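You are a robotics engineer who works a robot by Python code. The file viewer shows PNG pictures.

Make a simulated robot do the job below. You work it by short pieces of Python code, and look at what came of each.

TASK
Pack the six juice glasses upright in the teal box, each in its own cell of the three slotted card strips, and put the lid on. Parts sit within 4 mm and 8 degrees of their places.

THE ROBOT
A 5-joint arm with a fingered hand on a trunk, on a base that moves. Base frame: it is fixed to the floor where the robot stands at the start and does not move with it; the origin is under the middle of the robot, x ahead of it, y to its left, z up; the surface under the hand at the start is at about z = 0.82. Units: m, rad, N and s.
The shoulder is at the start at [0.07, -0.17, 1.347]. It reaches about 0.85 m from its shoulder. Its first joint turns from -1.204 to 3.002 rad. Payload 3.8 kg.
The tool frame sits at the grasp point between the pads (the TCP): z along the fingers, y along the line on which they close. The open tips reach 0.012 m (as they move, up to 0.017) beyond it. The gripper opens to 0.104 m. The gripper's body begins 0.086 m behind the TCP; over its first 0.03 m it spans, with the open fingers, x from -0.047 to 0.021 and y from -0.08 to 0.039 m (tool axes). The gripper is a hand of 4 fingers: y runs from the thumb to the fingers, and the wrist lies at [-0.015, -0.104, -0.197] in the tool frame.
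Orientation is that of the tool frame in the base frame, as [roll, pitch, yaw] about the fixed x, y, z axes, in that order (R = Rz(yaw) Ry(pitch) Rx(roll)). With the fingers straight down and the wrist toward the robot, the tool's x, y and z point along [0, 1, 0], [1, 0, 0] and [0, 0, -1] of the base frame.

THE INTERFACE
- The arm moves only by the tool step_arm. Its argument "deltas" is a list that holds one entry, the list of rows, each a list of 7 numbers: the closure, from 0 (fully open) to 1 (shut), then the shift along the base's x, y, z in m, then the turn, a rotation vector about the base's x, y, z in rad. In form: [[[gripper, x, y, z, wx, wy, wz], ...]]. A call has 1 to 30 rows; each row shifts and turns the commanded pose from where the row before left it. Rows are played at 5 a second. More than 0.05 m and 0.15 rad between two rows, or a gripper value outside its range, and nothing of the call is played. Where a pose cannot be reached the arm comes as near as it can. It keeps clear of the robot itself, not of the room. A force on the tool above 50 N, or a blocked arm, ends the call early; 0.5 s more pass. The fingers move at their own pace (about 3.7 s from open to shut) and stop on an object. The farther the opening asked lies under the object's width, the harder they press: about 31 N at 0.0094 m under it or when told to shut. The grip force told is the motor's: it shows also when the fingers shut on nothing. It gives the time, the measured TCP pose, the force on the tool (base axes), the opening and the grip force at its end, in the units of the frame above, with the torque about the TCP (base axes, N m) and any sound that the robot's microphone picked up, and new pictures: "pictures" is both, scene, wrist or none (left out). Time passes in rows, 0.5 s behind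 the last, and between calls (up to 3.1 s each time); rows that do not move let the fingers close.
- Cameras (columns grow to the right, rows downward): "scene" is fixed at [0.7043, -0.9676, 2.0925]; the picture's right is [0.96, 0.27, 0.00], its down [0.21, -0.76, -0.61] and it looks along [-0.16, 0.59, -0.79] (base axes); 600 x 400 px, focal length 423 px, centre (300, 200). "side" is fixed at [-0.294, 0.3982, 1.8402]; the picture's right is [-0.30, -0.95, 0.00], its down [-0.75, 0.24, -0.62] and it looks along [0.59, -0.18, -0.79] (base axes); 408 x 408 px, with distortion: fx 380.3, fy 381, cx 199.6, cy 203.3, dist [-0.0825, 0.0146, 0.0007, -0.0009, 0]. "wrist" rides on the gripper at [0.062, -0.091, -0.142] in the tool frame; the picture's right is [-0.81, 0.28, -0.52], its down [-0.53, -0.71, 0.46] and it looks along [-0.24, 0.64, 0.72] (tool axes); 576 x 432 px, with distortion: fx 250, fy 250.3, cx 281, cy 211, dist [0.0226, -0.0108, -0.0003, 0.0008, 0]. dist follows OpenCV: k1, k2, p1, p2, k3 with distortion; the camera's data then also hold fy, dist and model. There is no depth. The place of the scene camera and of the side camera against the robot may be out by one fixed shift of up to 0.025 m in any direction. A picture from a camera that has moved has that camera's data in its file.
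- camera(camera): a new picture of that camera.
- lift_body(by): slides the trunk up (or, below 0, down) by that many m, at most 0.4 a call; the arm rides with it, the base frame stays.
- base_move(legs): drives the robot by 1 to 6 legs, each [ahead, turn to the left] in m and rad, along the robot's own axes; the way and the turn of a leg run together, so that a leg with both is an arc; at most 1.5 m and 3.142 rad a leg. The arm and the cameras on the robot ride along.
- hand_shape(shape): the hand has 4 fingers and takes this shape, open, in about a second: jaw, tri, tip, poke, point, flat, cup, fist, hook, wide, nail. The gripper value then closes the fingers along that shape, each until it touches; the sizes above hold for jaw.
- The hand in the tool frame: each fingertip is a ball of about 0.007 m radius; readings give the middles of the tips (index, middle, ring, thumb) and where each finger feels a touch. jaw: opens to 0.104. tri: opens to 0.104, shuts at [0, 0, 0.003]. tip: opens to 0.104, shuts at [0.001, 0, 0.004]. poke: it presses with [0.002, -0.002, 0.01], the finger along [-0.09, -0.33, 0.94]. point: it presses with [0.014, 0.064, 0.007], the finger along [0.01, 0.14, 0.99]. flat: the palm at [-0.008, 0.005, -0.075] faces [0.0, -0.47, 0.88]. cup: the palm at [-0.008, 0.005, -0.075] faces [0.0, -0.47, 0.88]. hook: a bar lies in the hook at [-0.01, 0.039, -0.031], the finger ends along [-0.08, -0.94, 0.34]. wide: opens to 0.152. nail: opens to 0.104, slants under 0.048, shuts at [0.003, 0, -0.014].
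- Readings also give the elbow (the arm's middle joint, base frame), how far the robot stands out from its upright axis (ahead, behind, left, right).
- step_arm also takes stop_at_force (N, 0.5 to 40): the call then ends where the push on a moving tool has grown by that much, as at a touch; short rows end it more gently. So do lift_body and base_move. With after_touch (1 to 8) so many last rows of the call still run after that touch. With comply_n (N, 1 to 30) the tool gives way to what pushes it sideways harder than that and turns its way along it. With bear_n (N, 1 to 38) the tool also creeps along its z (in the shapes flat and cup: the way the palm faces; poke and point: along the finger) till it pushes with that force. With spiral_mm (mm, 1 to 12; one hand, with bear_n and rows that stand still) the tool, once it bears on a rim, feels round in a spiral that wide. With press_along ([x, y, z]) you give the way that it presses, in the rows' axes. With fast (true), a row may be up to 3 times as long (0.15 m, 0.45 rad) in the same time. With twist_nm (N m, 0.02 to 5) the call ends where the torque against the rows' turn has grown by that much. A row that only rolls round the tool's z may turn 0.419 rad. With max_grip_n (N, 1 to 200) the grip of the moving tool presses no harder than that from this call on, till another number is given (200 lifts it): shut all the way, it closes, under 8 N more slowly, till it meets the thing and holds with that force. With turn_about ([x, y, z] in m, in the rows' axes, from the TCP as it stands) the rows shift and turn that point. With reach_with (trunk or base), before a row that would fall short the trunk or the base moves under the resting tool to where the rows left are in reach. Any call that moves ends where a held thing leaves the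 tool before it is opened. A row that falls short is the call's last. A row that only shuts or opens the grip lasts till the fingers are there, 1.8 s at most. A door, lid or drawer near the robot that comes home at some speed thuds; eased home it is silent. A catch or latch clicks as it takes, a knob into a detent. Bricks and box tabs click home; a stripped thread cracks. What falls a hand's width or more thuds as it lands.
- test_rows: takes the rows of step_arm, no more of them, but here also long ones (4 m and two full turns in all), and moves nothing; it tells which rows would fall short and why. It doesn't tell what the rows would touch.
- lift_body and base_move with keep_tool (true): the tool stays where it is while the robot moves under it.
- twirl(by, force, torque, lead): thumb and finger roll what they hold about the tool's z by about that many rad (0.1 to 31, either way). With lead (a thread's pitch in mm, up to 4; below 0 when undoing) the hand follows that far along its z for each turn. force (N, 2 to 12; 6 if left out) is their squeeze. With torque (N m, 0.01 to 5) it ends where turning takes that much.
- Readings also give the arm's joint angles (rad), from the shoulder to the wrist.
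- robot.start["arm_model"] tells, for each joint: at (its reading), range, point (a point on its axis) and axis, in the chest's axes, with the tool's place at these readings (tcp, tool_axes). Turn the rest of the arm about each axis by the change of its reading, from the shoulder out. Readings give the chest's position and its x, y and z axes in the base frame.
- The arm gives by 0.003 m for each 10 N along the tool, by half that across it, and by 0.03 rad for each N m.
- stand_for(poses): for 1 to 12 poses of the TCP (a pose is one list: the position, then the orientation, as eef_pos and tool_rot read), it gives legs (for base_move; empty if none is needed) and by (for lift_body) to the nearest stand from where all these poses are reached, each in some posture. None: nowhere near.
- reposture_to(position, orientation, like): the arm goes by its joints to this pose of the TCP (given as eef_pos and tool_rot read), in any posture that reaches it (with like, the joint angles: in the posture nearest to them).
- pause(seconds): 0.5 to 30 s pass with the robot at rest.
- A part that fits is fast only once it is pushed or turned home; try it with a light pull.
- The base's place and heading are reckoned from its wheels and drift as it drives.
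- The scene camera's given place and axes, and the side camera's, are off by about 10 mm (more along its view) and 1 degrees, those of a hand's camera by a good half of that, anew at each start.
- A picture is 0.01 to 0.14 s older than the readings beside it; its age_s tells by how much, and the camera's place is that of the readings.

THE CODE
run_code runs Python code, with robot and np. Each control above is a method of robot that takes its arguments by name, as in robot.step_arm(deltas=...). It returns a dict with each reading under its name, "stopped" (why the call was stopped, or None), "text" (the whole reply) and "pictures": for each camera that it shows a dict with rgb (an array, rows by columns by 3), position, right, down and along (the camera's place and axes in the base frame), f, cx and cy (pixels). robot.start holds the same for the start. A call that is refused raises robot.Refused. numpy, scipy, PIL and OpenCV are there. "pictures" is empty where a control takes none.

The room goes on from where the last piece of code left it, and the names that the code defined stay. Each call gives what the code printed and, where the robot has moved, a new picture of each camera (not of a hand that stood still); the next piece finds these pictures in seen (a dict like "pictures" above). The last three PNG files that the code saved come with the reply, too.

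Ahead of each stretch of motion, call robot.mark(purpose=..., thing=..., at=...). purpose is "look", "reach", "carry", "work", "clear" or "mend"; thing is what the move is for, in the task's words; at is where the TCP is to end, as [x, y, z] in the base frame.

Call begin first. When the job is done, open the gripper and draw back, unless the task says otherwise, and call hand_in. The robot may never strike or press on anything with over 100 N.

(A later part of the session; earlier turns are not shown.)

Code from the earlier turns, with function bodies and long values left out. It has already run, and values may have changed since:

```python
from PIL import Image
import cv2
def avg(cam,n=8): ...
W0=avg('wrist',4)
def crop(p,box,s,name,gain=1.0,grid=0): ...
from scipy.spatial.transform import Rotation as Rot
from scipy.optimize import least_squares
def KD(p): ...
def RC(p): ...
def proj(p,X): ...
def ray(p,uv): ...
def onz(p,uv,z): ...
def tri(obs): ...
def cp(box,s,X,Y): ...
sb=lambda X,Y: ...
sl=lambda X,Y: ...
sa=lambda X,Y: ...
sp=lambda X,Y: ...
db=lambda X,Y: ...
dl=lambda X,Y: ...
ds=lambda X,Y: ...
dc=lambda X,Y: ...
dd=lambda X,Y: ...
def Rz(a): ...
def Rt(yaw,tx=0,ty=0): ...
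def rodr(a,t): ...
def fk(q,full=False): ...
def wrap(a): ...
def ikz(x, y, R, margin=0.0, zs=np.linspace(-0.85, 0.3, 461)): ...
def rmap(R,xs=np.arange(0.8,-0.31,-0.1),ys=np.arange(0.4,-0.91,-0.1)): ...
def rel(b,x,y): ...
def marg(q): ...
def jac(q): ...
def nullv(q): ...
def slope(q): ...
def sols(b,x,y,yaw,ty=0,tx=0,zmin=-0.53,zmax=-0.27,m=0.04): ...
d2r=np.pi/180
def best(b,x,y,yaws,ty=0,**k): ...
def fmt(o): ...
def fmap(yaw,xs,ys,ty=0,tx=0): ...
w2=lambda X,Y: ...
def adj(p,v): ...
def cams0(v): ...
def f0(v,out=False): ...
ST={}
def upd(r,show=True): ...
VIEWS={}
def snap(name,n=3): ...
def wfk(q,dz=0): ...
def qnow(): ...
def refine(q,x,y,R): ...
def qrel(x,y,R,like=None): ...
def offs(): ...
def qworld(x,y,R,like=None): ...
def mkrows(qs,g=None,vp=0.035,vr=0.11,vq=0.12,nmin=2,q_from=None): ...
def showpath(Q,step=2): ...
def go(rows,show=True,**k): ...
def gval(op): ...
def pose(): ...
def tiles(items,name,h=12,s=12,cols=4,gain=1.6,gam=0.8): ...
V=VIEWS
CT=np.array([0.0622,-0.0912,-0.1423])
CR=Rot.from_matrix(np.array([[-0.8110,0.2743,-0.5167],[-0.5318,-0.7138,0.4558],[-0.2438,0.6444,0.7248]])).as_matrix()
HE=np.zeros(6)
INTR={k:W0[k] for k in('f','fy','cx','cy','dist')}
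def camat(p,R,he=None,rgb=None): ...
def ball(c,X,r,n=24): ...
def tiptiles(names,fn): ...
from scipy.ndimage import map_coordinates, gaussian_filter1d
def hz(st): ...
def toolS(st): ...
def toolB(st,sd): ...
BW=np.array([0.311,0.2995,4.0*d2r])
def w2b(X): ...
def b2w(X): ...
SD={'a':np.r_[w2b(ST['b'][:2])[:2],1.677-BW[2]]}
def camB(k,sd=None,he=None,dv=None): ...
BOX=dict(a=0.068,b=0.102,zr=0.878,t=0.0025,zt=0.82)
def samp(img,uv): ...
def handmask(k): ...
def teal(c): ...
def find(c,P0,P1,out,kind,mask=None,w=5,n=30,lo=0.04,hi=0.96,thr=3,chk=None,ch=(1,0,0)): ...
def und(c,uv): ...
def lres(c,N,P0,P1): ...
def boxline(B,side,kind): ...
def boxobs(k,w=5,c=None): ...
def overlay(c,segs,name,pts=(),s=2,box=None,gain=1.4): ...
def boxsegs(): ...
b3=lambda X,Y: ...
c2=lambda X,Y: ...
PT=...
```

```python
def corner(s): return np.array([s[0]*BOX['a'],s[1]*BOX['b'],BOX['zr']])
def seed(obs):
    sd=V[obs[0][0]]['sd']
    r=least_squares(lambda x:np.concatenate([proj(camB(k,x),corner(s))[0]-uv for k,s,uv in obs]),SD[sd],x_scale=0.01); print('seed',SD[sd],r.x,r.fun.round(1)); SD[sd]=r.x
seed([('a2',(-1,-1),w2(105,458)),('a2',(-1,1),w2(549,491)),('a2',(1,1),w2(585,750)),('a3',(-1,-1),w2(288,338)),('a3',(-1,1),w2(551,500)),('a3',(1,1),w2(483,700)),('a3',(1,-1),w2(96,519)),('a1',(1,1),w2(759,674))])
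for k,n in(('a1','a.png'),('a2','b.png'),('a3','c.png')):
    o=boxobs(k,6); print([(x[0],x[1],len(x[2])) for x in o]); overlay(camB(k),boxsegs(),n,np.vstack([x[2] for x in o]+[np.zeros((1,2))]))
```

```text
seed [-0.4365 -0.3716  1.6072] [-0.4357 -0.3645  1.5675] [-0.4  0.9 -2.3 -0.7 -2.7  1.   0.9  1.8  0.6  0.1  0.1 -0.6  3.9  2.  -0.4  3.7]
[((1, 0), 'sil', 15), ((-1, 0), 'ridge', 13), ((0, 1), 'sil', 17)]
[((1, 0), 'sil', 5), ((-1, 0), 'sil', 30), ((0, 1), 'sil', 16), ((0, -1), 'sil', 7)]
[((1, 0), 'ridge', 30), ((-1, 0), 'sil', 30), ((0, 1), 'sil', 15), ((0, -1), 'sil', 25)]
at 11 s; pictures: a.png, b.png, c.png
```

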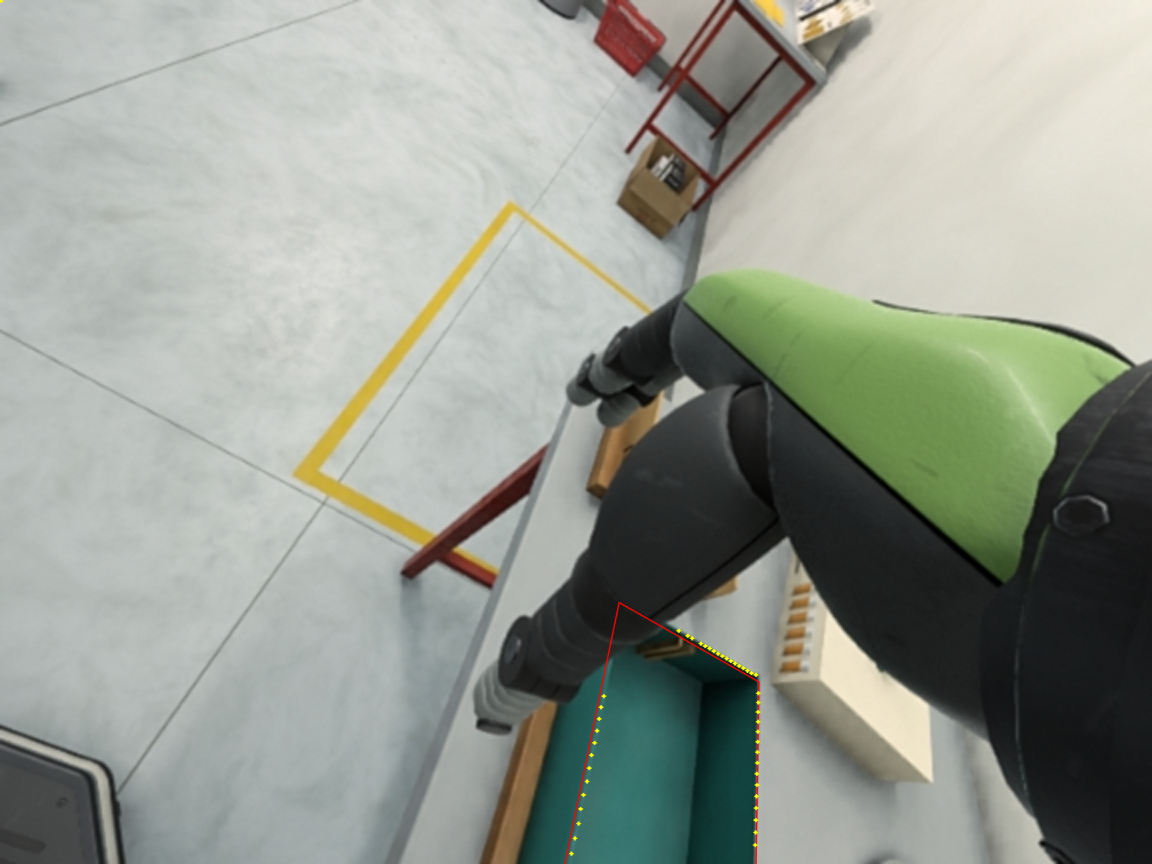

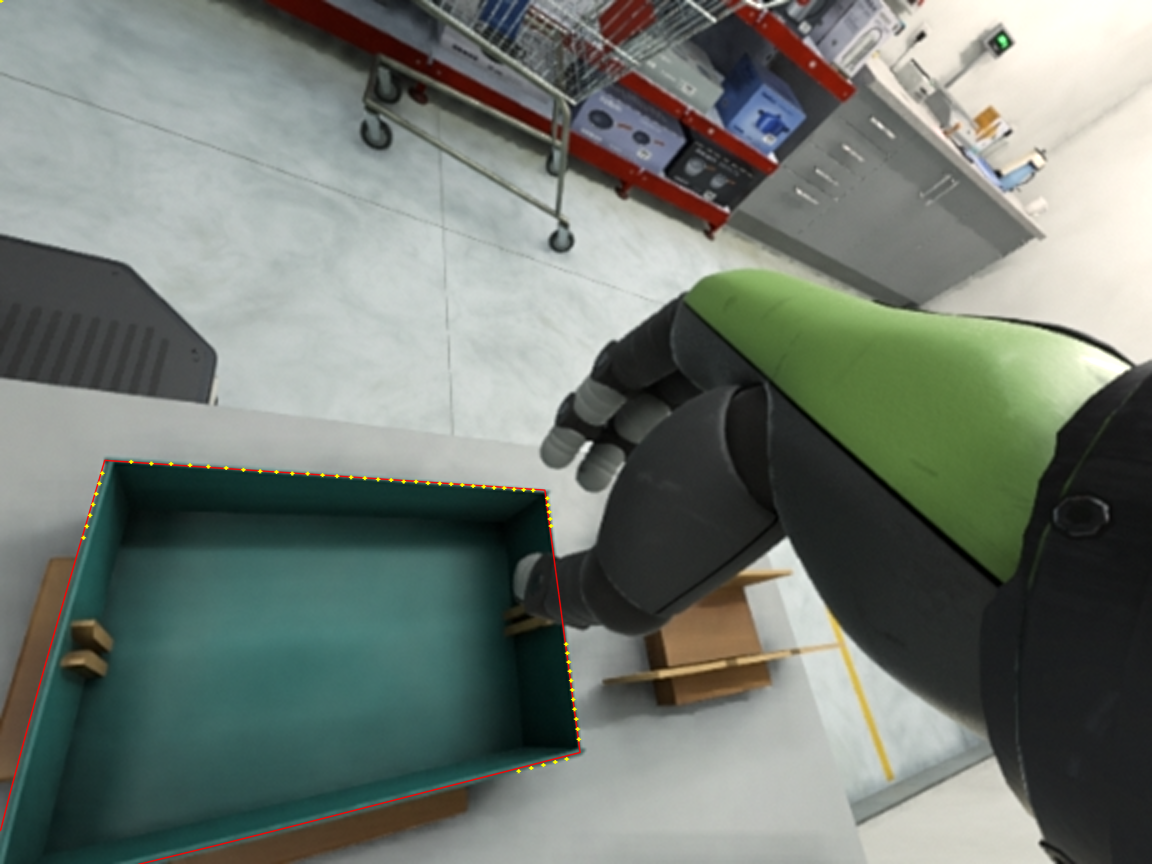

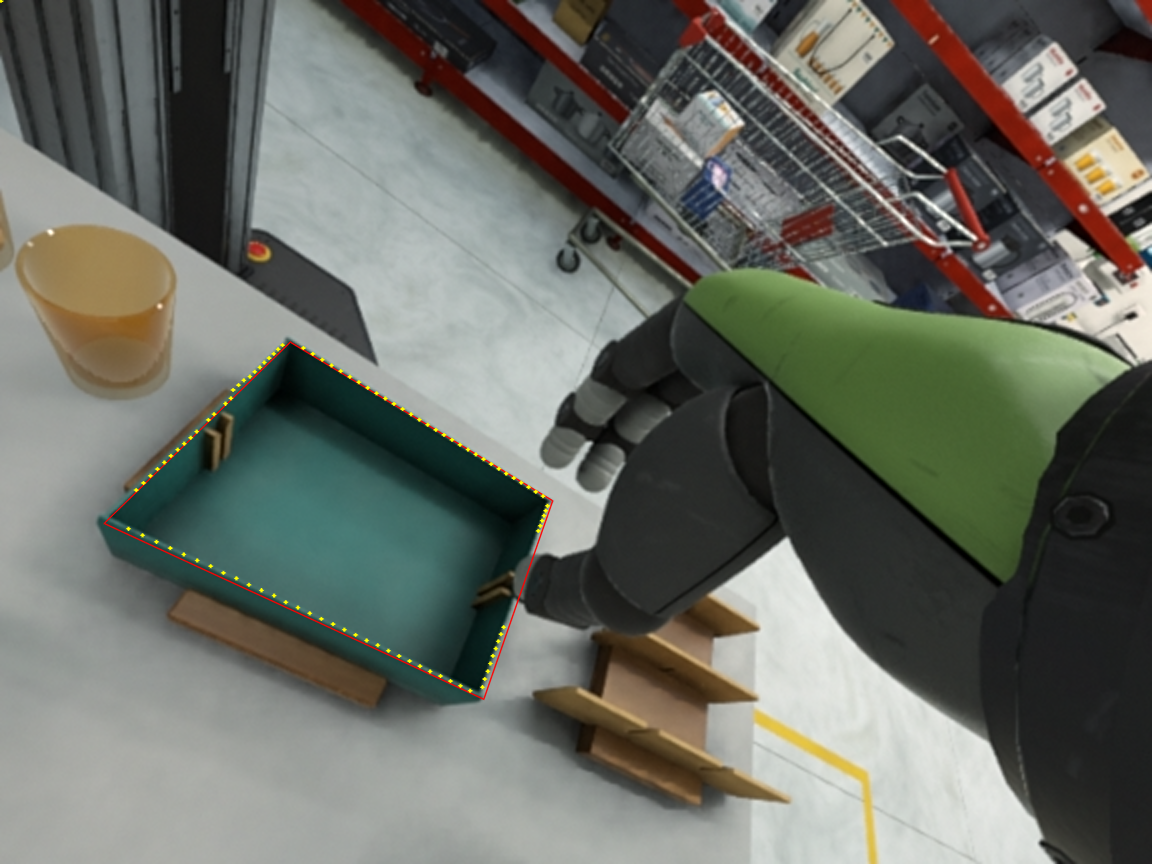

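```python
PT['blk']['a2']=np.array([233,405.]); PT['rk3']['a2']=np.array([385.1,342.0]); PT['rk1']['a2']=np.array([328.2,352.2]); PT['rk2']['a2']=np.array([337.8,352.1]); PT['rk2']['a3']=np.array([294.8,375.8]); PT['Lf']['a2']=np.array([419.8,322.0])
del PT['blk']
TIPOBS=[('a1',0,(290.4,195.0)),('a1',1,(305.8,205.7)),('a3',0,(278.2,225.1)),('a3',1,(296.0,237.6))]
EO={}
def BA(names,verbose=True,sdv=(0.0004,0.001)):
    global HE
    sds=sorted({V[k]['sd'] for k in names})
    x0=np.r_[HE,BOX['a'],BOX['b'],BOX['zr'],BOX['t'],np.concatenate([SD[s] for s in sds]),np.concatenate([V[k].get('dv',np.zeros(6)) for k in names])]
    def un(x):
        B=dict(BOX); B.update(a=x[6],b=x[7],zr=x[8],t=x[9]); S={s:x[10+3*i:13+3*i] for i,s in enumerate(sds)}; o=10+3*len(sds)
        return x[:6],B,S,{k:x[o+6*i:o+6*i+6] for i,k in enumerate(names)}
    def f(x,out=False):
        he,B,S,DV=un(x); C={k:camB(k,S[V[k]['sd']],he,DV[k]) for k in names}; r=[]
        for k in names:
            for side,kind,uv,N in EO.get(k,[]):
                e=lres(C[k],N,*boxline(B,side,kind)); r.append(e/0.3/np.sqrt(max(len(e)/3,1)))
                if out: print(k,side,kind,len(e),'%.2f %.2f'%(e.mean(),e.std()))
            r.append(DV[k]/np.r_[[sdv[0]]*3,[sdv[1]]*3])
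        for n,o in PT.items():
            ob=[(C[v],uv) for v,uv in o.items() if v in C]
            if len(ob)<2: continue
            X,e=tri(ob); r+=[(proj(c,X)[0]-uv)/0.4 for c,uv in ob]
            if out: print(n,X,np.abs(e).max())
        c=camat(np.zeros(3),np.eye(3),he)
        for k,i,uv in TIPOBS:
            e=proj(c,V[k]['st']['fingertips'][i])[0]-uv; r.append(e/1.2)
            if out: print('tip',e)
        r+=[he/np.r_[[0.004]*3,[0.008]*3],[(B['t']-0.0025)/0.001]]
        return np.concatenate(r)
    s=least_squares(f,x0,x_scale=0.003,loss='soft_l1'); HE,B,S,DV=un(s.x); BOX.update(B); SD.update(S)
    for k in names: V[k]['dv']=DV[k]
    if verbose: f(s.x,True)
    print('HE',HE,'+-',np.sqrt(np.diag(np.linalg.pinv(s.jac.T@s.jac)))[:10]); print(BOX,S,'cost',s.cost)
    if verbose: print(DV)
for it in range(2):
    for k in('a1','a2','a3'): EO[k]=[o for o in boxobs(k,5) if not(k=='a2' and o[0]==(1,0) and o[1]=='sil')]
    BA(['a1','a2','a3'],it==1)
overlay(camB('a2'),[],'a.png',s=16,box=(255,350,305,395),gain=2); overlay(camB('a2'),[],'b.png',s=16,box=(35,220,85,265),gain=2); overlay(camB('a3'),[],'c.png',s=12,box=(40,195,130,290),gain=2)
```

```text
HE [-0.0001  0.0025  0.0018  0.0053 -0.0086  0.0114] +- [0.0013 0.0023 0.0023 0.0038 0.0024 0.0073 0.0007 0.0009 0.0013 0.0012]
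{'a': np.float64(0.06637155661369573), 'b': np.float64(0.09965130489189752), 'zr': np.float64(0.8813390968382141), 't': np.float64(0.0020061188436717356), 'zt': 0.82} {'a': array([-0.4319, -0.3724,  1.5808])} cost 22.01496023008772
a1 (1, 0) sil 16 0.05 0.07
a1 (-1, 0) ridge 13 -0.08 0.17
a1 (0, 1) sil 16 -0.02 0.04
a2 (-1, 0) sil 30 0.08 0.17
a2 (0, 1) sil 16 -0.15 0.08
a2 (0, -1) sil 7 0.07 0.03
a3 (1, 0) ridge 30 -0.01 0.26
a3 (-1, 0) sil 30 -0.02 0.16
a3 (0, 1) sil 15 0.18 0.14
a3 (0, -1) sil 25 -0.08 0.74
Ln [0.0393 0.1617 0.878 ] 0.0
Lf [0.0395 0.3578 0.8721] 0.5
S1f [-0.0148  0.3171  0.8785] 0.4
rk1 [0.059  0.2069 0.8182] 0.1
rk2 [0.0595 0.206  0.8382] 0.1
rk3 [0.0595 0.3078 0.8362] 0.2
wh1 [-1.5572  0.156   0.0741] 0.2
wh2 [-1.8574  0.1896  0.0523] 0.3
tip [0.3161 0.4925]
tip [0.2957 0.0691]
tip [-1.2384 -0.2319]
tip [ 0.0134 -0.4618]
HE [-0.0001  0.0024  0.0018  0.005  -0.0085  0.0115] +- [0.0013 0.0023 0.0023 0.0037 0.0024 0.0073 0.0007 0.0009 0.0013 0.0012]
{'a': np.float64(0.06638217208158612), 'b': np.float64(0.0996538244878086), 'zr': np.float64(0.8813643832768923), 't': np.float64(0.0020019776142039016), 'zt': 0.82} {'a': array([-0.4318, -0.3724,  1.5809])} cost 21.575474693309467
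{'a1': array([ 0.0002, -0.0001, -0.    , -0.0001,  0.    , -0.    ]), 'a2': array([-0.0007, -0.0001, -0.0008,  0.    ,  0.0001, -0.0002]), 'a3': array([ 0.0002,  0.0001,  0.0008,  0.0001, -0.0001,  0.0001])}
at 11 s; pictures: a.png, b.png, c.png
```

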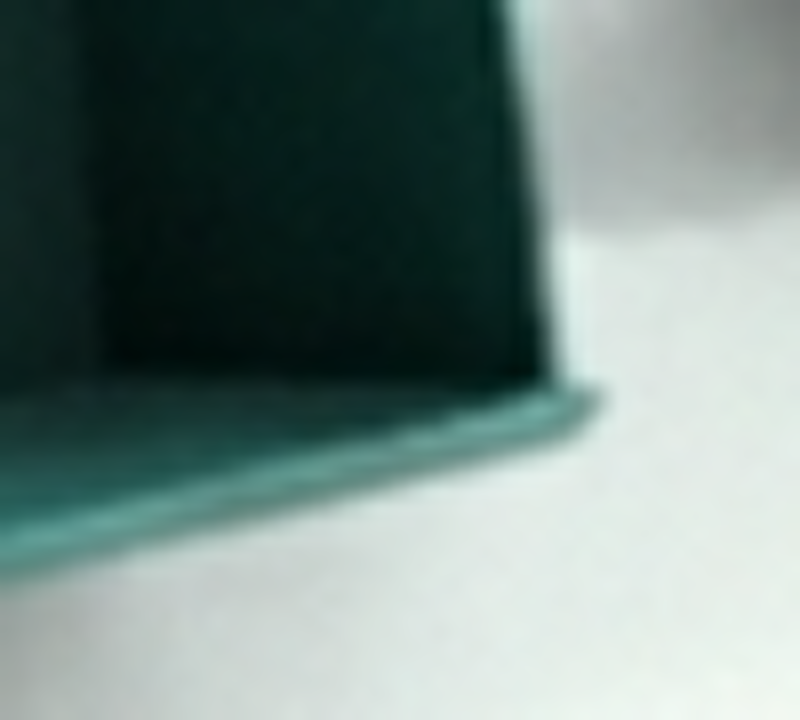

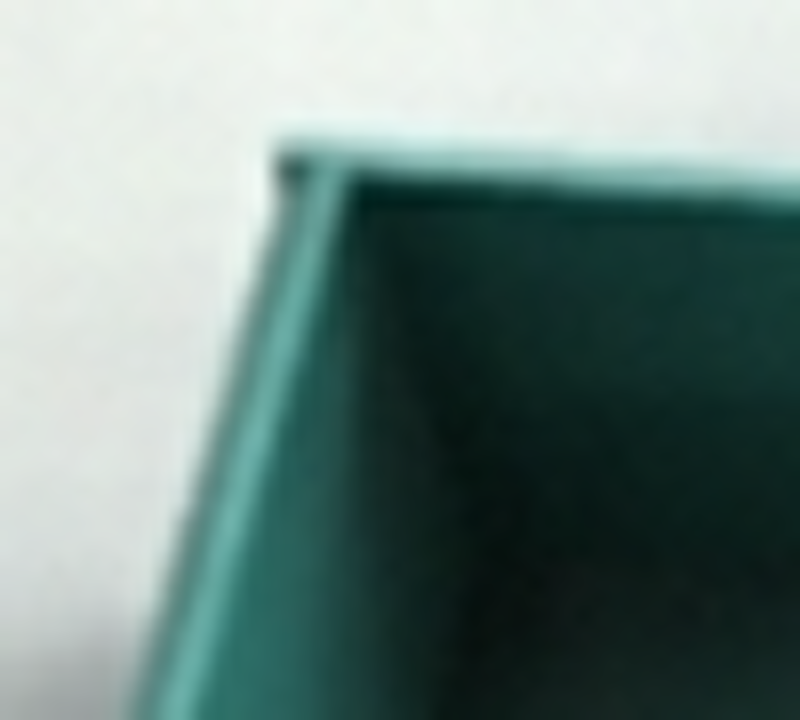

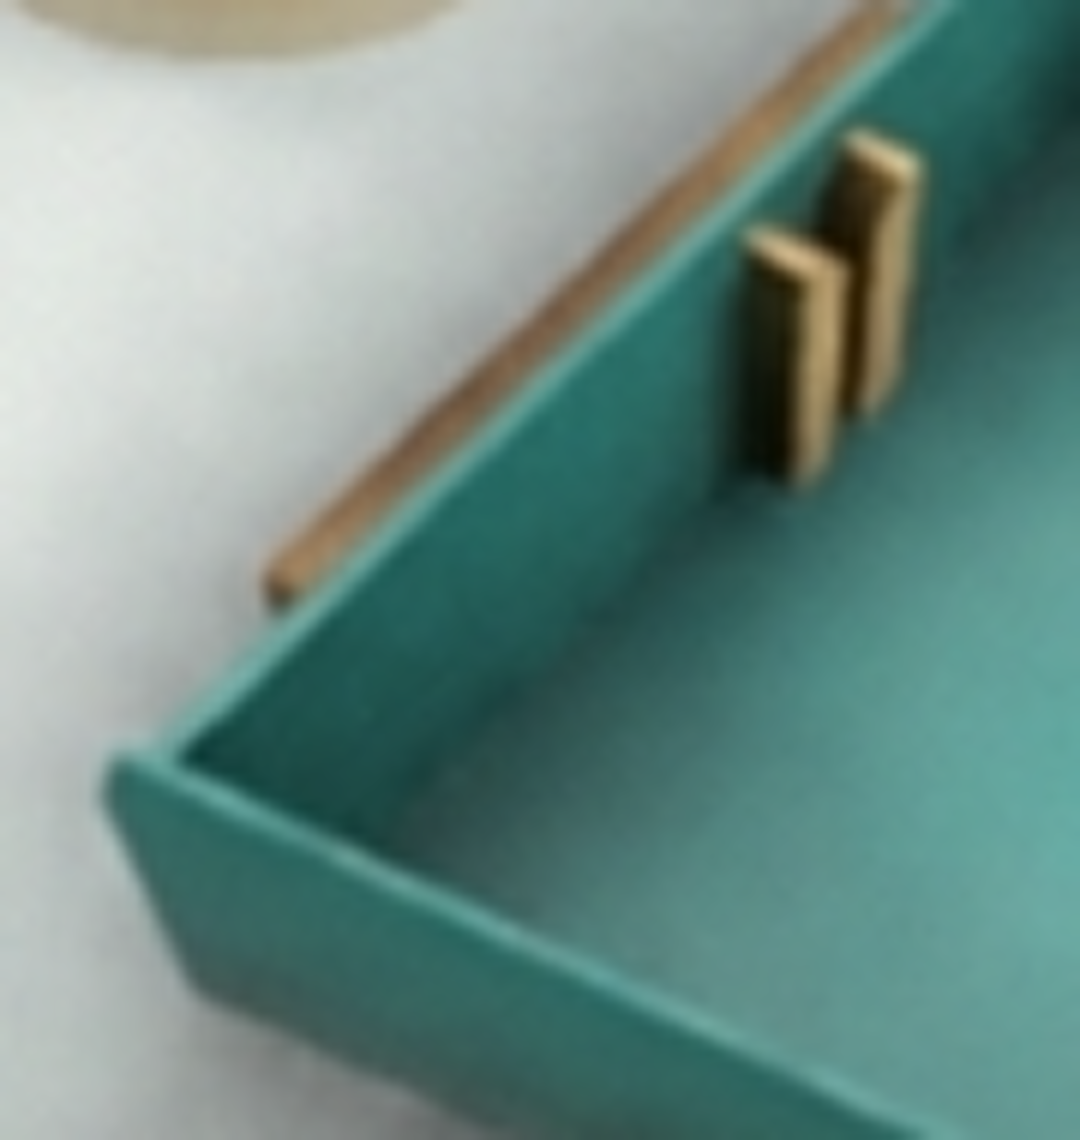

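```python
import inspect
_find=find
def findr(c,P0,P1,out,m,w,**k):
    c2_=dict(c); a=np.array(c['rgb'],float); b=a.copy(); b[...,1]=a[...,1]-0.8*a[...,0]; c2_['rgb']=b
    return _find(c2_,P0,P1,out,'ridge',m,w,thr=1.0,**k)
def boxobs(k,w=5,c=None):
    c=camB(k) if c is None else c; m=handmask(k); o=[]
    for side in[(1,0),(-1,0),(0,1),(0,-1)]:
        out=np.r_[side,0]; P0,P1=boxline(BOX,side,'sil'); d=c['position']-P0; kind='sil' if d@out/d[2]<-0.45 else 'ridge'
        P0,P1=boxline(BOX,side,kind)
        if kind=='sil': uv=find(c,P0,P1,out,1,m,w,chk=lambda a,b:teal(a)>0.2 and -0.1<teal(b)<0.1)
        else: uv=findr(c,P0,P1,out,m,w)
        if len(uv)>3:
            N=und(c,uv); e=lres(c,N,P0,P1); s=np.linalg.norm(uv-uv[0],axis=1); bestm=None
            for i in range(len(e)):
                for j in range(i+2,len(e)):
                    mm=np.abs(e-(e[i]+(e[j]-e[i])*(s-s[i])/(s[j]-s[i])))<0.5
                    if bestm is None or mm.sum()>bestm.sum(): bestm=mm
            if bestm.sum()>3: o.append((side,kind,uv[bestm],N[bestm]))
    return o
def boxline(B,side,kind):
    o=0.0004 if kind=='sil' else 0; a,b,z=B['a']+o,B['b']+o,B['zr']
    if side[0]: return np.array([side[0]*a,-b,z]),np.array([side[0]*a,b,z])
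    return np.array([-a,side[1]*b,z]),np.array([a,side[1]*b,z])
g2=lambda X,Y:cp((15,295),14,X,Y); g3=lambda X,Y:cp((40,195),12,X,Y)
PT['gd-']={'a2':g2(450,228),'a3':g3(912,168)}; PT['gd+']={'a2':g2(385,505),'a3':g3(815,265)}; PT['gdb+']={'a2':g2(522,604),'a3':g3(800,495)};PT['gdb-']={'a2':g2(568,435),'a3':g3(868,422)}
for it in range(2):
    for k in('a1','a2','a3'): EO[k]=boxobs(k,4)
    BA(['a1','a2','a3'],it==1)
```

```text
HE [ 0.0011 -0.0017 -0.0002 -0.002  -0.01    0.0082] +- [0.0012 0.0021 0.002  0.0033 0.0019 0.0063 0.0005 0.0007 0.001  0.001 ]
{'a': np.float64(0.06666366674804614), 'b': np.float64(0.10008111703638393), 'zr': np.float64(0.8822116129426737), 't': np.float64(0.0025), 'zt': 0.82} {'a': array([-0.4332, -0.3713,  1.5795])} cost 20.735557205460267
a1 (1, 0) sil 16 0.02 0.13
a1 (-1, 0) ridge 8 -0.03 0.15
a1 (0, 1) sil 15 -0.01 0.03
a2 (1, 0) ridge 25 0.20 0.19
a2 (-1, 0) ridge 30 -0.25 0.32
a2 (0, 1) sil 17 0.27 0.11
a2 (0, -1) ridge 27 -0.03 0.10
a3 (1, 0) ridge 30 -0.30 0.19
a3 (-1, 0) sil 30 0.32 0.04
a3 (0, 1) ridge 14 -0.36 0.27
a3 (0, -1) ridge 28 0.04 0.17
Ln [0.0403 0.1604 0.8815] 0.0
Lf [0.0404 0.3533 0.8782] 0.2
S1f [-0.0136  0.3139  0.884 ] 0.6
rk1 [0.0595 0.2049 0.8229] 0.1
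rk2 [0.0602 0.2041 0.8427] 0.2
rk3 [0.06   0.3041 0.8422] 0.0
wh1 [-1.4584  0.1426  0.155 ] 0.3
wh2 [-1.749   0.1747  0.1315] 0.1
gd- [-0.0056 -0.0932  0.8778] 0.4
gd+ [ 0.0074 -0.0927  0.8795] 0.5
gdb+ [ 0.0071 -0.0929  0.8252] 0.1
gdb- [-0.0019 -0.0924  0.8274] 0.0
tip [0.4542 0.9707]
tip [0.0832 0.385 ]
tip [-0.6952 -0.5872]
tip [ 0.0966 -1.0129]
HE [ 0.0012 -0.0017 -0.0002 -0.0026 -0.01    0.0086] +- [0.0012 0.0021 0.002  0.0033 0.0019 0.0064 0.0005 0.0007 0.001  0.001 ]
{'a': np.float64(0.06667188394353875), 'b': np.float64(0.10006857374162481), 'zr': np.float64(0.8822153752870427), 't': np.float64(0.0025), 'zt': 0.82} {'a': array([-0.4329, -0.3715,  1.5799])} cost 20.80677606853024
{'a1': array([ 0.0001, -0.    ,  0.    , -0.0001,  0.    ,  0.    ]), 'a2': array([-0.0002, -0.0001,  0.    , -0.0002,  0.0001, -0.0007]), 'a3': array([ 0.0001,  0.0002, -0.    ,  0.0003,  0.0001,  0.0006])}
at 11 s; pictures: none, as the robot has not moved
```

```python
CUR=['a']
def se2(a,b): c,s=np.cos(a[2]),np.sin(a[2]); return np.array([a[0]+c*b[0]-s*b[1],a[1]+s*b[0]+c*b[1],a[2]+b[2]])
def se2rel(a,b): return np.r_[rel(a,b[0],b[1]),wrap(b[2]-a[2])]
def drive(legs,name,**k):
    b0=ST['b'].copy(); r=upd(robot.base_move(legs=legs,**k)); d=se2rel(b0,ST['b']); SD[name]=se2(SD[CUR[0]],d); CUR[0]=name; print('odo',d,'stand',SD[name]); return r
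def snap(name,n=3):
    p=avg('wrist',n); p['st']=dict(ST); p['sd']=CUR[0]; VIEWS[name]=p; return p
def lift(by,**k): return upd(robot.lift_body(by=float(by),**k))
def poseB(show=True):
    p,R=toolB(ST,SD[CUR[0]]); yaw=np.arctan2(R[1,1],R[0,1]); e=Rot.from_matrix(Rt(yaw).T@R).as_rotvec()
    if show: print('B: TCP',p,'yaw %.2f'%np.degrees(yaw),'tilt x,y',np.degrees(e[:2]).round(2),'offs',*offs())
    return p,R
poseB()
drive([[0.210,-0.009]],'b'); poseB(); snap('b1')
lift(0.925-poseB(False)[0][2]); poseB(); snap('b2')
STR={'L':(0.040,0.258,0.0975),'S1':(-0.0145,0.254,0.064),'S2':(-0.069,0.256,0.064)}; ZS_=0.879
def stripsegs(): return [(np.array([u,v-h,ZS_]),np.array([u,v+h,ZS_])) for u,v,h in STR.values()]
overlay(camB('b1'),boxsegs()+stripsegs(),'a.png'); overlay(camB('b2'),boxsegs()+stripsegs(),'b.png')
```

```text
B: TCP [0.0337 0.048  1.0326] yaw -179.43 tilt x,y [-0.24 -0.19] offs [-0.0013 -0.0011 -0.0005] [ 0.003  -0.0004  0.0002]
clock: 13.4 | eef_pos: [0.3126, 0.5644, 1.0315] | tool_rot: [3.139, 0.002, -1.474] | force: [0.6, 0.1, -0.4] | wrist_torque: [-0.02, 0.01, -0.02] | opening: 0.0342 | finger_force: 0.1 | fingertips: [[0.0101, 0.0241, 0.0039], [-0.0082, 0.0239, 0.0039], [-0.0251, -0.0075, -0.0554], [0.0006, -0.0257, 0.0036]] | joint angles: [-1.065, 2.136, 0.0, 1.154, 0.0, 1.215, 0.738] | trunk travel left (down, up): [-0.799, 0.141] | robot x, y, heading: [-0.1149, 0.1021, 1.667]
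odo [ 0.2043 -0.0057 -0.012 ] stand [-0.4291 -0.1671  1.5679]
B: TCP [0.0427 0.2468 1.0325] yaw 179.81 tilt x,y [-0.2  -0.18] offs [ 0.0001  0.0007 -0.    ] [ 0.0003 -0.0013  0.003 ]
clock: 15.2 | eef_pos: [0.3122, 0.564, 0.9259] | tool_rot: [3.138, 0.006, -1.479] | force: [0.6, -0.1, -0.1] | wrist_torque: [0.02, 0.01, 0.01] | opening: 0.0342 | finger_force: 0.0 | fingertips: [[0.0101, 0.0241, 0.0039], [-0.0082, 0.0239, 0.0039], [-0.0251, -0.0075, -0.0554], [0.0006, -0.0257, 0.0036]] | joint angles: [-1.065, 2.136, 0.0, 1.154, 0.0, 1.215, 0.738] | trunk travel left (down, up): [-0.692, 0.248] | robot x, y, heading: [-0.1149, 0.102, 1.667]
B: TCP [0.0427 0.2468 0.9255] yaw 179.81 tilt x,y [-0.2  -0.18] offs [0.0015 0.0013 0.0005] [ 0.0026  0.0003 -0.0019]
at 15 s; pictures: scene, wrist, side, a.png, b.png
```

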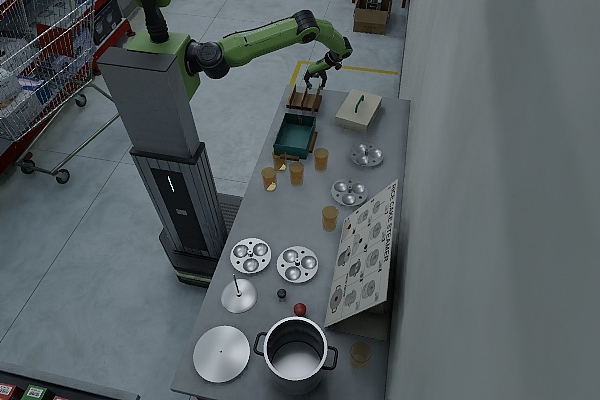

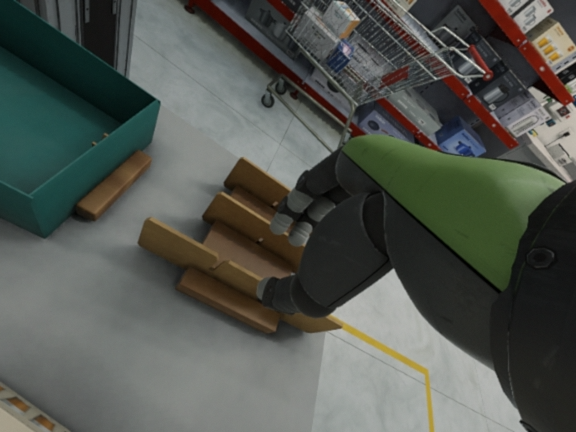

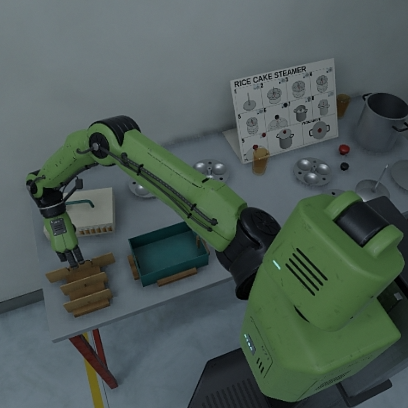

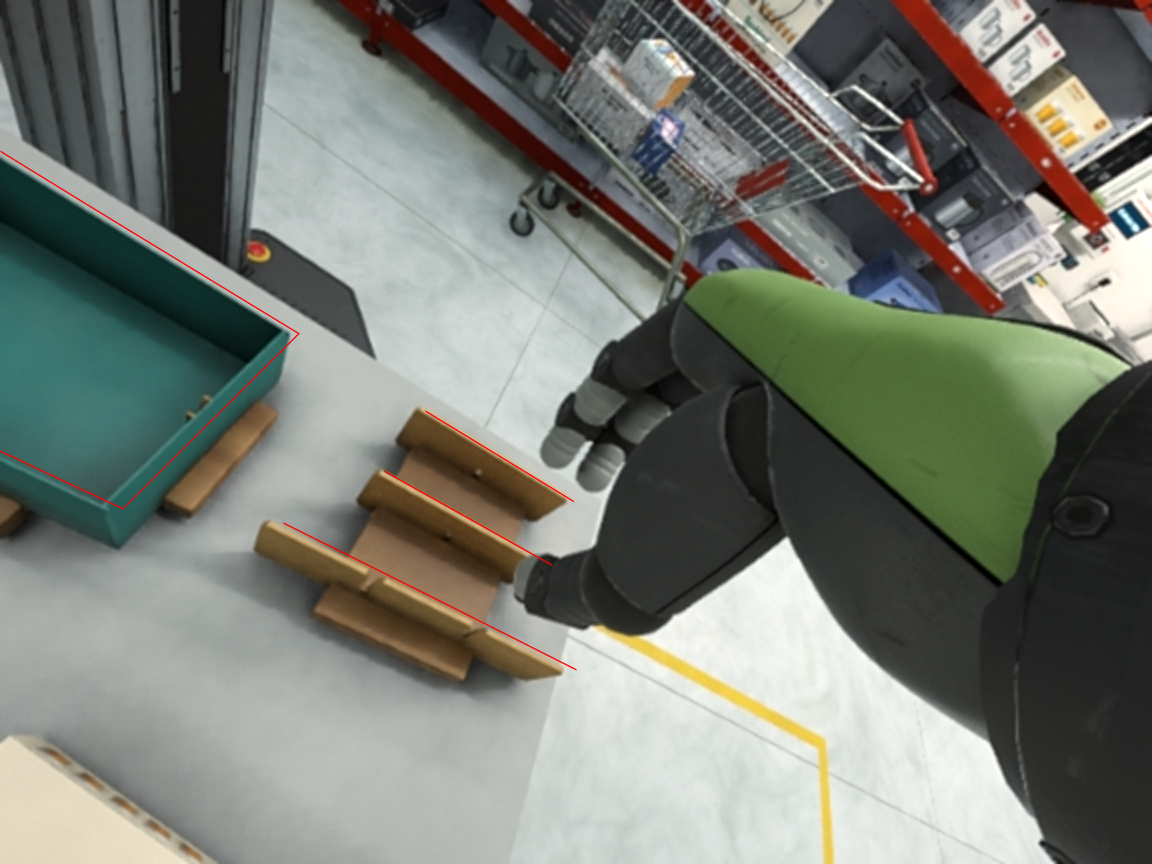

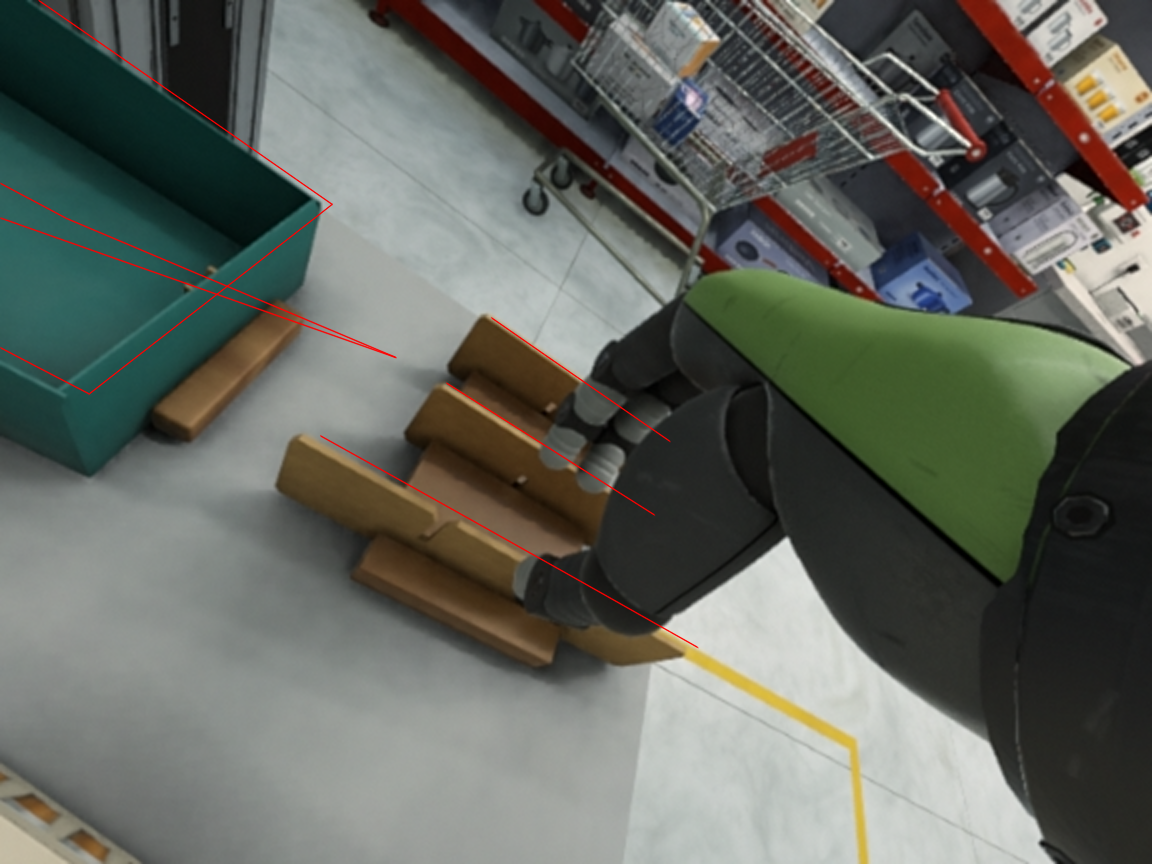

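```python
seed([('b1',(-1,1),w2(289,333)),('b1',(1,1),w2(106,508)),('b2',(-1,1),w2(320,201)),('b2',(1,1),w2(62,392))])
for n,a,b in[('Ln',(270,522),(299,436)),('Lf',(562,670),(684,652)),('rk1',(313,613),(351,576)),('rk2',(319,607),(360,561)),('rk3',(465,671),(553,655)),('wh1',(521,222),(535,201)),('wh2',(548,195),(562,175))]:
    PT[n]['b1']=w2(*a); PT[n]['b2']=w2(*b)
PT['S1n']={'b1':w2(381,472),'b2':w2(444,385)}; PT['S2n']={'b1':w2(418,409),'b2':w2(484,315)}; PT['S2f']={'b1':w2(567,500),'a3':b3(897,235)}
tiles([(V[v],uv) for k,o in PT.items() for v,uv in o.items() if v[0]=='b'],'a.png',h=9,s=13,cols=5,gain=1.5)
def overlay(c,segs,name,pts=(),s=2,box=None,gain=1.4):
    H,W_=c['rgb'].shape[:2]; x0,y0,x1,y1=box or (0,0,W_,H)
    im=np.clip(cv2.resize(np.array(c['rgb'],np.float32)[y0:y1,x0:x1],None,fx=s,fy=s,interpolation=cv2.INTER_CUBIC)*gain,0,255).astype(np.uint8).copy()
    T=lambda uv:np.round(((np.array(uv)-[x0,y0]+0.5)*s-0.5)*16).astype(np.int32)
    for sg in segs:
        X=np.linspace(sg[0],sg[1],16); D=X-c['position']; X=X[D@c['along']/np.linalg.norm(D,axis=1)>0.5]
        if len(X)>1: cv2.polylines(im,[T(proj(c,X))],False,sg[2] if len(sg)>2 else (255,0,0),1,cv2.LINE_AA,4)
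    for uv in pts: cv2.circle(im,tuple(int(x) for x in T(uv)),24,(255,255,0),-1,cv2.LINE_AA,4)
    Image.fromarray(im).save(name)
overlay(camB('b2'),[],'b.png',s=6,box=(125,145,345,345),gain=1.7)
```

```text
seed [-0.4291 -0.1671  1.5679] [-0.4304 -0.1665  1.5759] [-0.1  0.1 -0.2  0.2 -0.3  0.5  0.3 -0.4]
at 15 s; pictures: a.png, b.png
```

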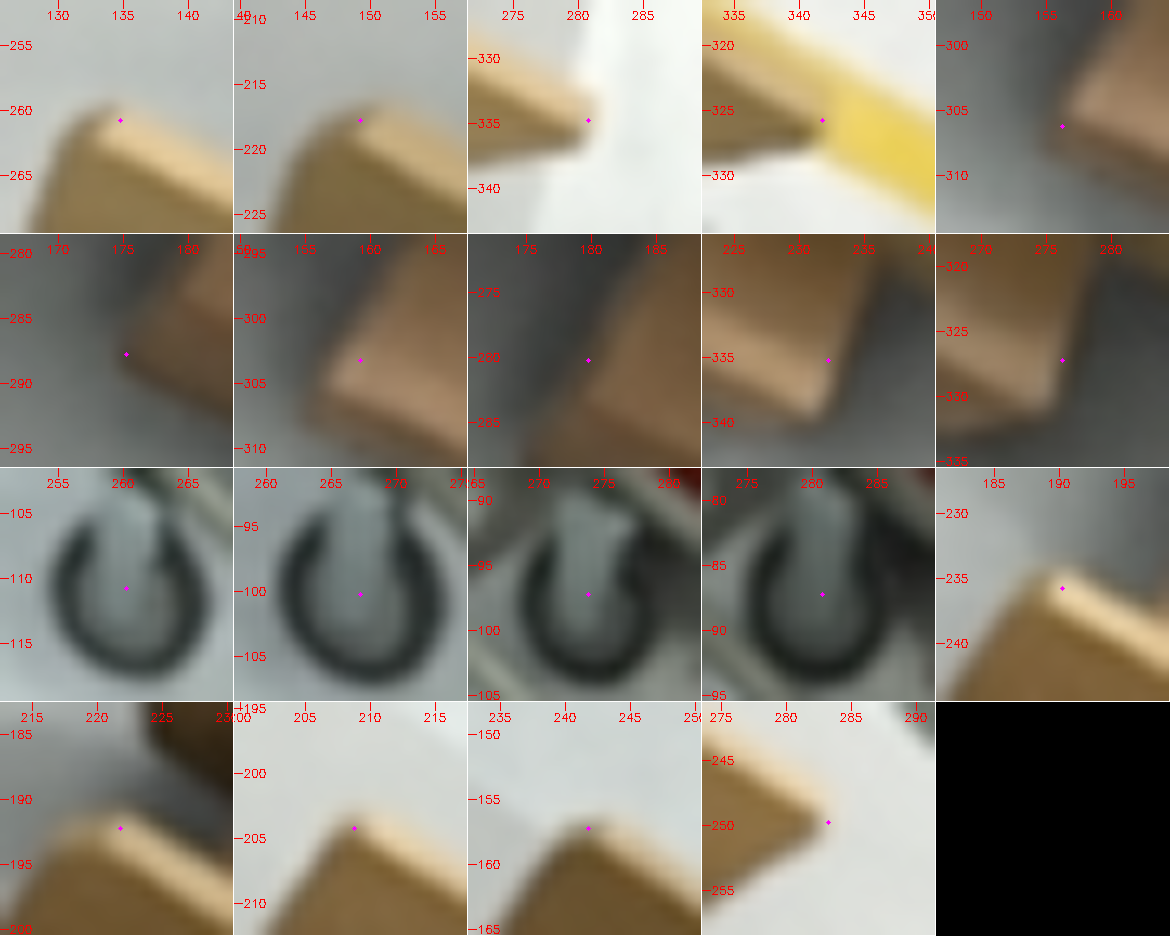

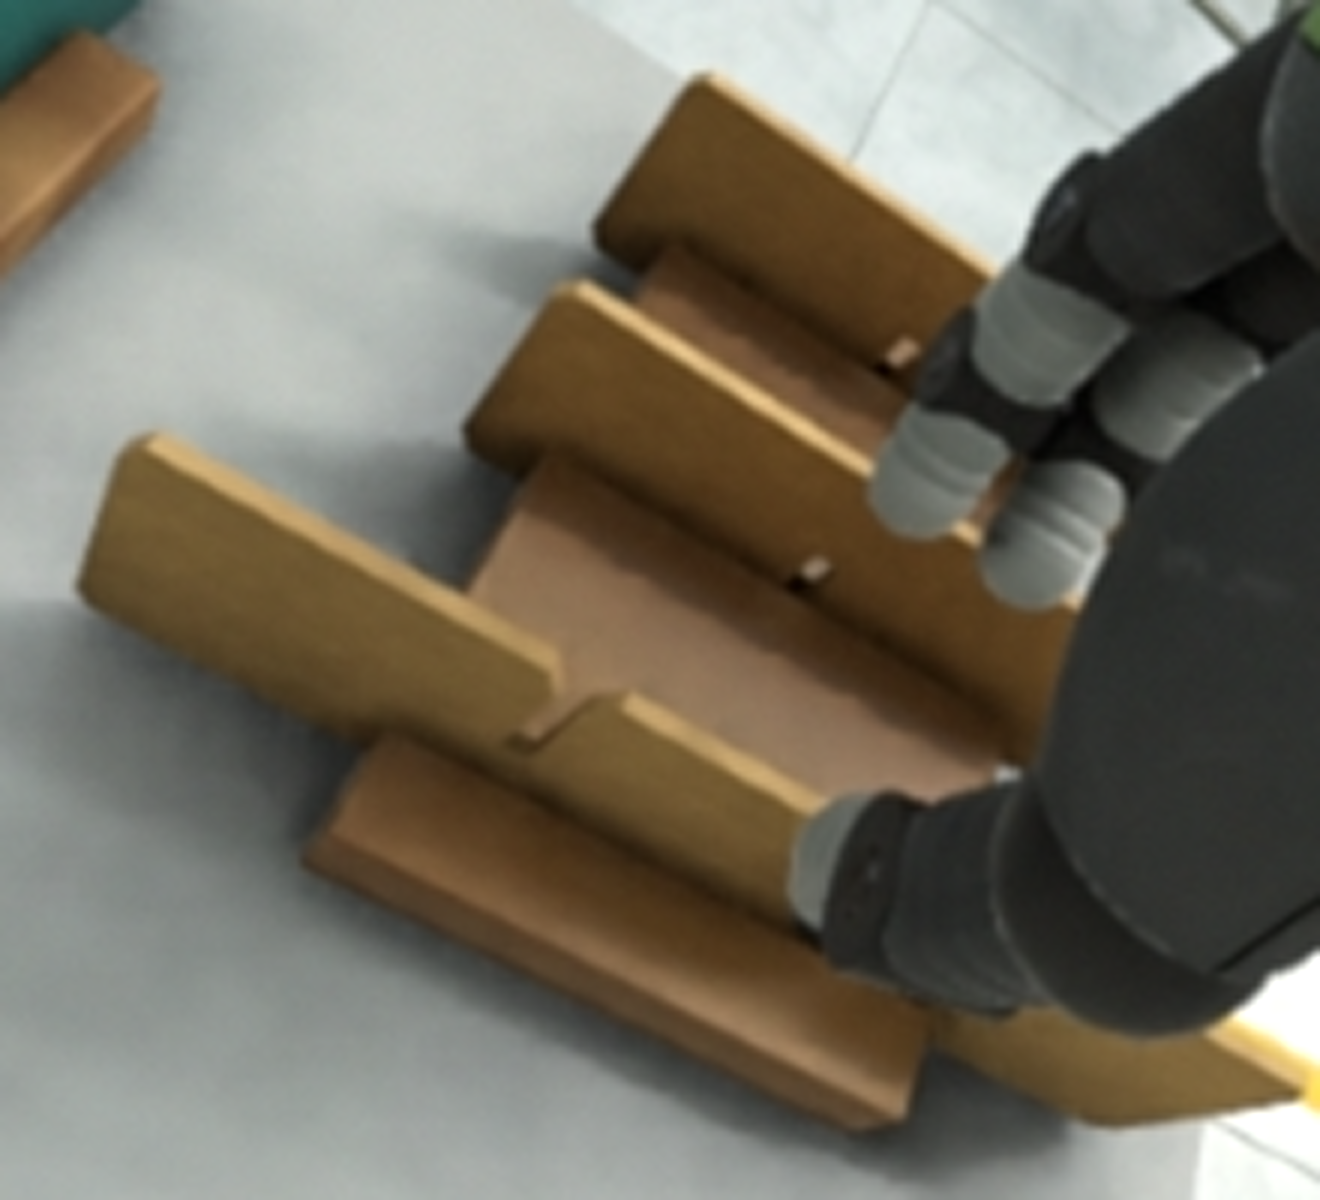

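```python
A=lambda *a:np.array(a,float)
PT['Ln'].update(b1=A(134.0,260.8),b2=A(149.8,218.0)); PT['Lf'].update(b1=A(281.3,334.3),b2=A(342.6,325.5))
PT['rk1'].update(b1=A(154.6,307.5),b2=A(174.7,288.5)); PT['rk2'].update(b1=A(156.6,305.2),b2=A(178.7,283.0)); PT['rk3'].update(b1=A(231.4,339.8),b2=A(275.4,331.2))
PT['wh1'].update(b1=A(260.6,111.0),b2=A(267.4,100.4),a2=A(188.0,67.0),a3=A(283.8,130.0)); PT['wh2'].update(b1=A(273.9,98.2),b2=A(280.7,87.8))
PT['S1n'].update(b1=A(189.2,235.3),b2=A(220.9,192.1)); PT['S2n'].update(b1=A(209.6,204.0),b2=A(242.4,157.1)); PT['S2f']['b1']=A(283.2,249.4)
for it in range(2):
    for k in('a1','a2','a3','b1','b2'): EO[k]=boxobs(k,3)
    BA(['a1','a2','a3','b1','b2'],it==1)
poseB()
def onu(c,uv,u): v=ray(c,uv); return c['position']+v*(u-c['position'][0])/v[0]
bb=lambda X,Y:cp((125,145),6,X,Y)
uL=tri([(camB(v),uv) for v,uv in PT['Ln'].items()])[0][0]
for n,X in [('slotL',(545,665)),('slotR',(622,710)),('slotbotL',(505,740)),('slotbotR',(533,755)),('botn',(78,590)),('botn2',(95,612)),('botf',(1100,1122)),('topface',(147,448)),('endtop',(118,462)),('topf',(1303,1092))]: print(n,onu(camB('b2'),bb(*X),uL+0.0015))
```

```text
HE [ 0.0003  0.0001  0.0012 -0.0007 -0.0095  0.009 ] +- [0.0011 0.0016 0.0015 0.0026 0.0015 0.006  0.0003 0.0005 0.001  0.001 ]
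{'a': np.float64(0.06620358847435394), 'b': np.float64(0.09945520889437276), 'zr': np.float64(0.8822080996385657), 't': np.float64(0.0025), 'zt': 0.82} {'a': array([-0.4323, -0.3722,  1.5797]), 'b': array([-0.4324, -0.1637,  1.5684])} cost 33.38621269521778
a1 (1, 0) sil 16 0.04 0.11
a1 (-1, 0) ridge 8 -0.07 0.15
a1 (0, 1) sil 15 -0.01 0.03
a2 (1, 0) ridge 25 0.25 0.20
a2 (-1, 0) ridge 30 -0.31 0.28
a2 (0, 1) sil 17 0.32 0.10
a2 (0, -1) ridge 27 -0.05 0.10
a3 (1, 0) ridge 30 -0.23 0.21
a3 (-1, 0) sil 30 0.32 0.07
a3 (0, 1) ridge 14 -0.40 0.28
a3 (0, -1) ridge 29 0.09 0.23
b1 (1, 0) ridge 5 -0.13 0.07
b1 (-1, 0) sil 24 0.16 0.04
b1 (0, 1) ridge 30 -0.02 0.17
b2 (-1, 0) sil 7 -0.04 0.05
b2 (0, 1) ridge 30 -0.00 0.16
Ln [0.0402 0.1598 0.8809] 0.5
Lf [0.0401 0.3513 0.8782] 0.5
S1f [-0.0137  0.3137  0.8827] 0.5
rk1 [0.0593 0.2052 0.8212] 0.3
rk2 [0.06   0.2045 0.8408] 0.3
rk3 [0.0598 0.3051 0.8398] 0.4
wh1 [-1.5742  0.1577  0.0774] 0.7
wh2 [-1.8477  0.1875  0.0738] 0.3
gd- [-0.0057 -0.0926  0.8778] 0.4
gd+ [ 0.0073 -0.0921  0.8796] 0.5
gdb+ [ 0.0071 -0.0924  0.8254] 0.1
gdb- [-0.0019 -0.0919  0.8275] 0.1
S1n [-0.0153  0.1927  0.8803] 0.2
S2n [-0.0703  0.1928  0.8801] 0.1
S2f [-0.0709  0.3192  0.8773] 0.2
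tip [0.3529 0.6972]
tip [0.1541 0.2192]
tip [-1.0113 -0.499 ]
tip [ 0.013  -0.7916]
HE [ 0.0003  0.0001  0.0012 -0.0006 -0.0095  0.0088] +- [0.0011 0.0016 0.0015 0.0025 0.0015 0.0059 0.0003 0.0005 0.001  0.001 ]
{'a': np.float64(0.06621745360454309), 'b': np.float64(0.09948047615408877), 'zr': np.float64(0.8822018766002824), 't': np.float64(0.0025), 'zt': 0.82} {'a': array([-0.4325, -0.3721,  1.5794]), 'b': array([-0.4325, -0.1636,  1.5681])} cost 33.643097645121536
{'a1': array([ 0.0001, -0.    ,  0.    , -0.0001,  0.    ,  0.    ]), 'a2': array([-0.0002, -0.0002,  0.    , -0.    ,  0.0007, -0.0003]), 'a3': array([ 0.0001,  0.0003, -0.    ,  0.0011,  0.0004,  0.0001]), 'b1': array([ 0.0006,  0.0004,  0.0002, -0.0001, -0.0007,  0.    ]), 'b2': array([-0.0006, -0.0004, -0.0002, -0.0002, -0.0002, -0.    ])}
B: TCP [0.0392 0.2505 0.9255] yaw 179.82 tilt x,y [-0.2  -0.18] offs [0.0015 0.0013 0.0005] [ 0.0026  0.0003 -0.0019]
slotL [0.0417 0.215  0.8812]
slotR [0.0417 0.227  0.8805]
slotbotL [0.0417 0.219  0.8538]
slotbotR [0.0417 0.2236 0.8537]
botn [0.0417 0.1576 0.8298]
botn2 [0.0417 0.1608 0.8251]
botf [0.0417 0.3487 0.829 ]
topface [0.0417 0.16   0.8808]
endtop [0.0417 0.1574 0.8736]
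topf [0.0417 0.3503 0.879 ]
at 15 s; pictures: none, as the robot has not moved
```

```python
def qB(u,v,R,like=None,sd=None):
    sd=SD[CUR[0]] if sd is None else sd; x,y=rel(sd,u,v); return qrel(x,y,Rz(-sd[2])@R,like)
def zto(z,**k): return lift(z-poseB(False)[0][2],**k)
def hold(g,n=1,**k): return go([[g,0,0,0,0,0,0]]*n,**k)
def Bw(X):
    # box frame -> the readings' base frame
    sd=SD[CUR[0]]; x,y=rel(sd,X[0],X[1]); w=se2(ST['b'],[x,y,0]); return [round(float(w[0]),4),round(float(w[1]),4),round(float(X[2]),4)]
robot.mark(purpose='reach',thing='long slotted card strip',at=Bw([0.04,0.256,0.873]))
q=qB(0.0396,0.256,Rt(np.pi)); rows,Q=mkrows([q]); print(rows); go(rows); poseB(); print(q)
zto(0.873); poseB(); snap('b3')
overlay(camB('b3'),[(A(0.0402,0.1598,0.880),A(0.0401,0.3513,0.880))],'a.png',s=4,box=(130,130,410,330))
```

```text
[[ 0.6731 -0.      0.0028  0.004  -0.0014 -0.0019  0.0015]
 [ 0.6731 -0.0001  0.0027  0.0041 -0.0014 -0.0019  0.0015]]
clock: 16.2 | eef_pos: [0.3129, 0.5682, 0.9331] | tool_rot: [3.139, 0.006, -1.479] | force: [0.1, -0.1, -0.3] | wrist_torque: [-0.01, 0.01, 0.01] | opening: 0.0342 | finger_force: 0.0 | fingertips: [[0.0101, 0.0241, 0.0039], [-0.0082, 0.0239, 0.0039], [-0.0251, -0.0075, -0.0554], [0.0006, -0.0257, 0.0036]] | joint angles: [-1.054, 2.145, 0.0, 1.136, 0.0, 1.236, 0.749] | joints allow a turn about the tool's z of: [0.0, -0.175] | trunk travel left (down, up): [-0.692, 0.248] | robot x, y, heading: [-0.1149, 0.102, 1.667]
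B: TCP [0.041  0.2563 0.9344] yaw 179.84 tilt x,y [-0.08 -0.34] offs [ 0.0008 -0.0006 -0.0009] [-0.      0.001  -0.0022]
[-1.0577  2.1498  0.      1.1382  0.      1.2352  0.7515]
clock: 17.5 | eef_pos: [0.3123, 0.5687, 0.871] | tool_rot: [-3.142, 0.003, -1.474] | force: [-0.2, 0.5, -1.0] | wrist_torque: [0.04, 0.0, 0.04] | opening: 0.0342 | finger_force: 0.1 | fingertips: [[0.0101, 0.0241, 0.0039], [-0.0082, 0.0239, 0.0039], [-0.0251, -0.0075, -0.0554], [0.0006, -0.0257, 0.0036]] | joint angles: [-1.056, 2.147, 0.0, 1.134, 0.0, 1.236, 0.749] | trunk travel left (down, up): [-0.63, 0.31] | robot x, y, heading: [-0.1149, 0.102, 1.667]
B: TCP [0.0414 0.2566 0.8723] yaw 179.90 tilt x,y [ 0.06 -0.29] offs [-0.0016 -0.0013 -0.0011] [-0.0022  0.0012  0.0018]
at 17 s; pictures: scene, wrist, side, a.png
```

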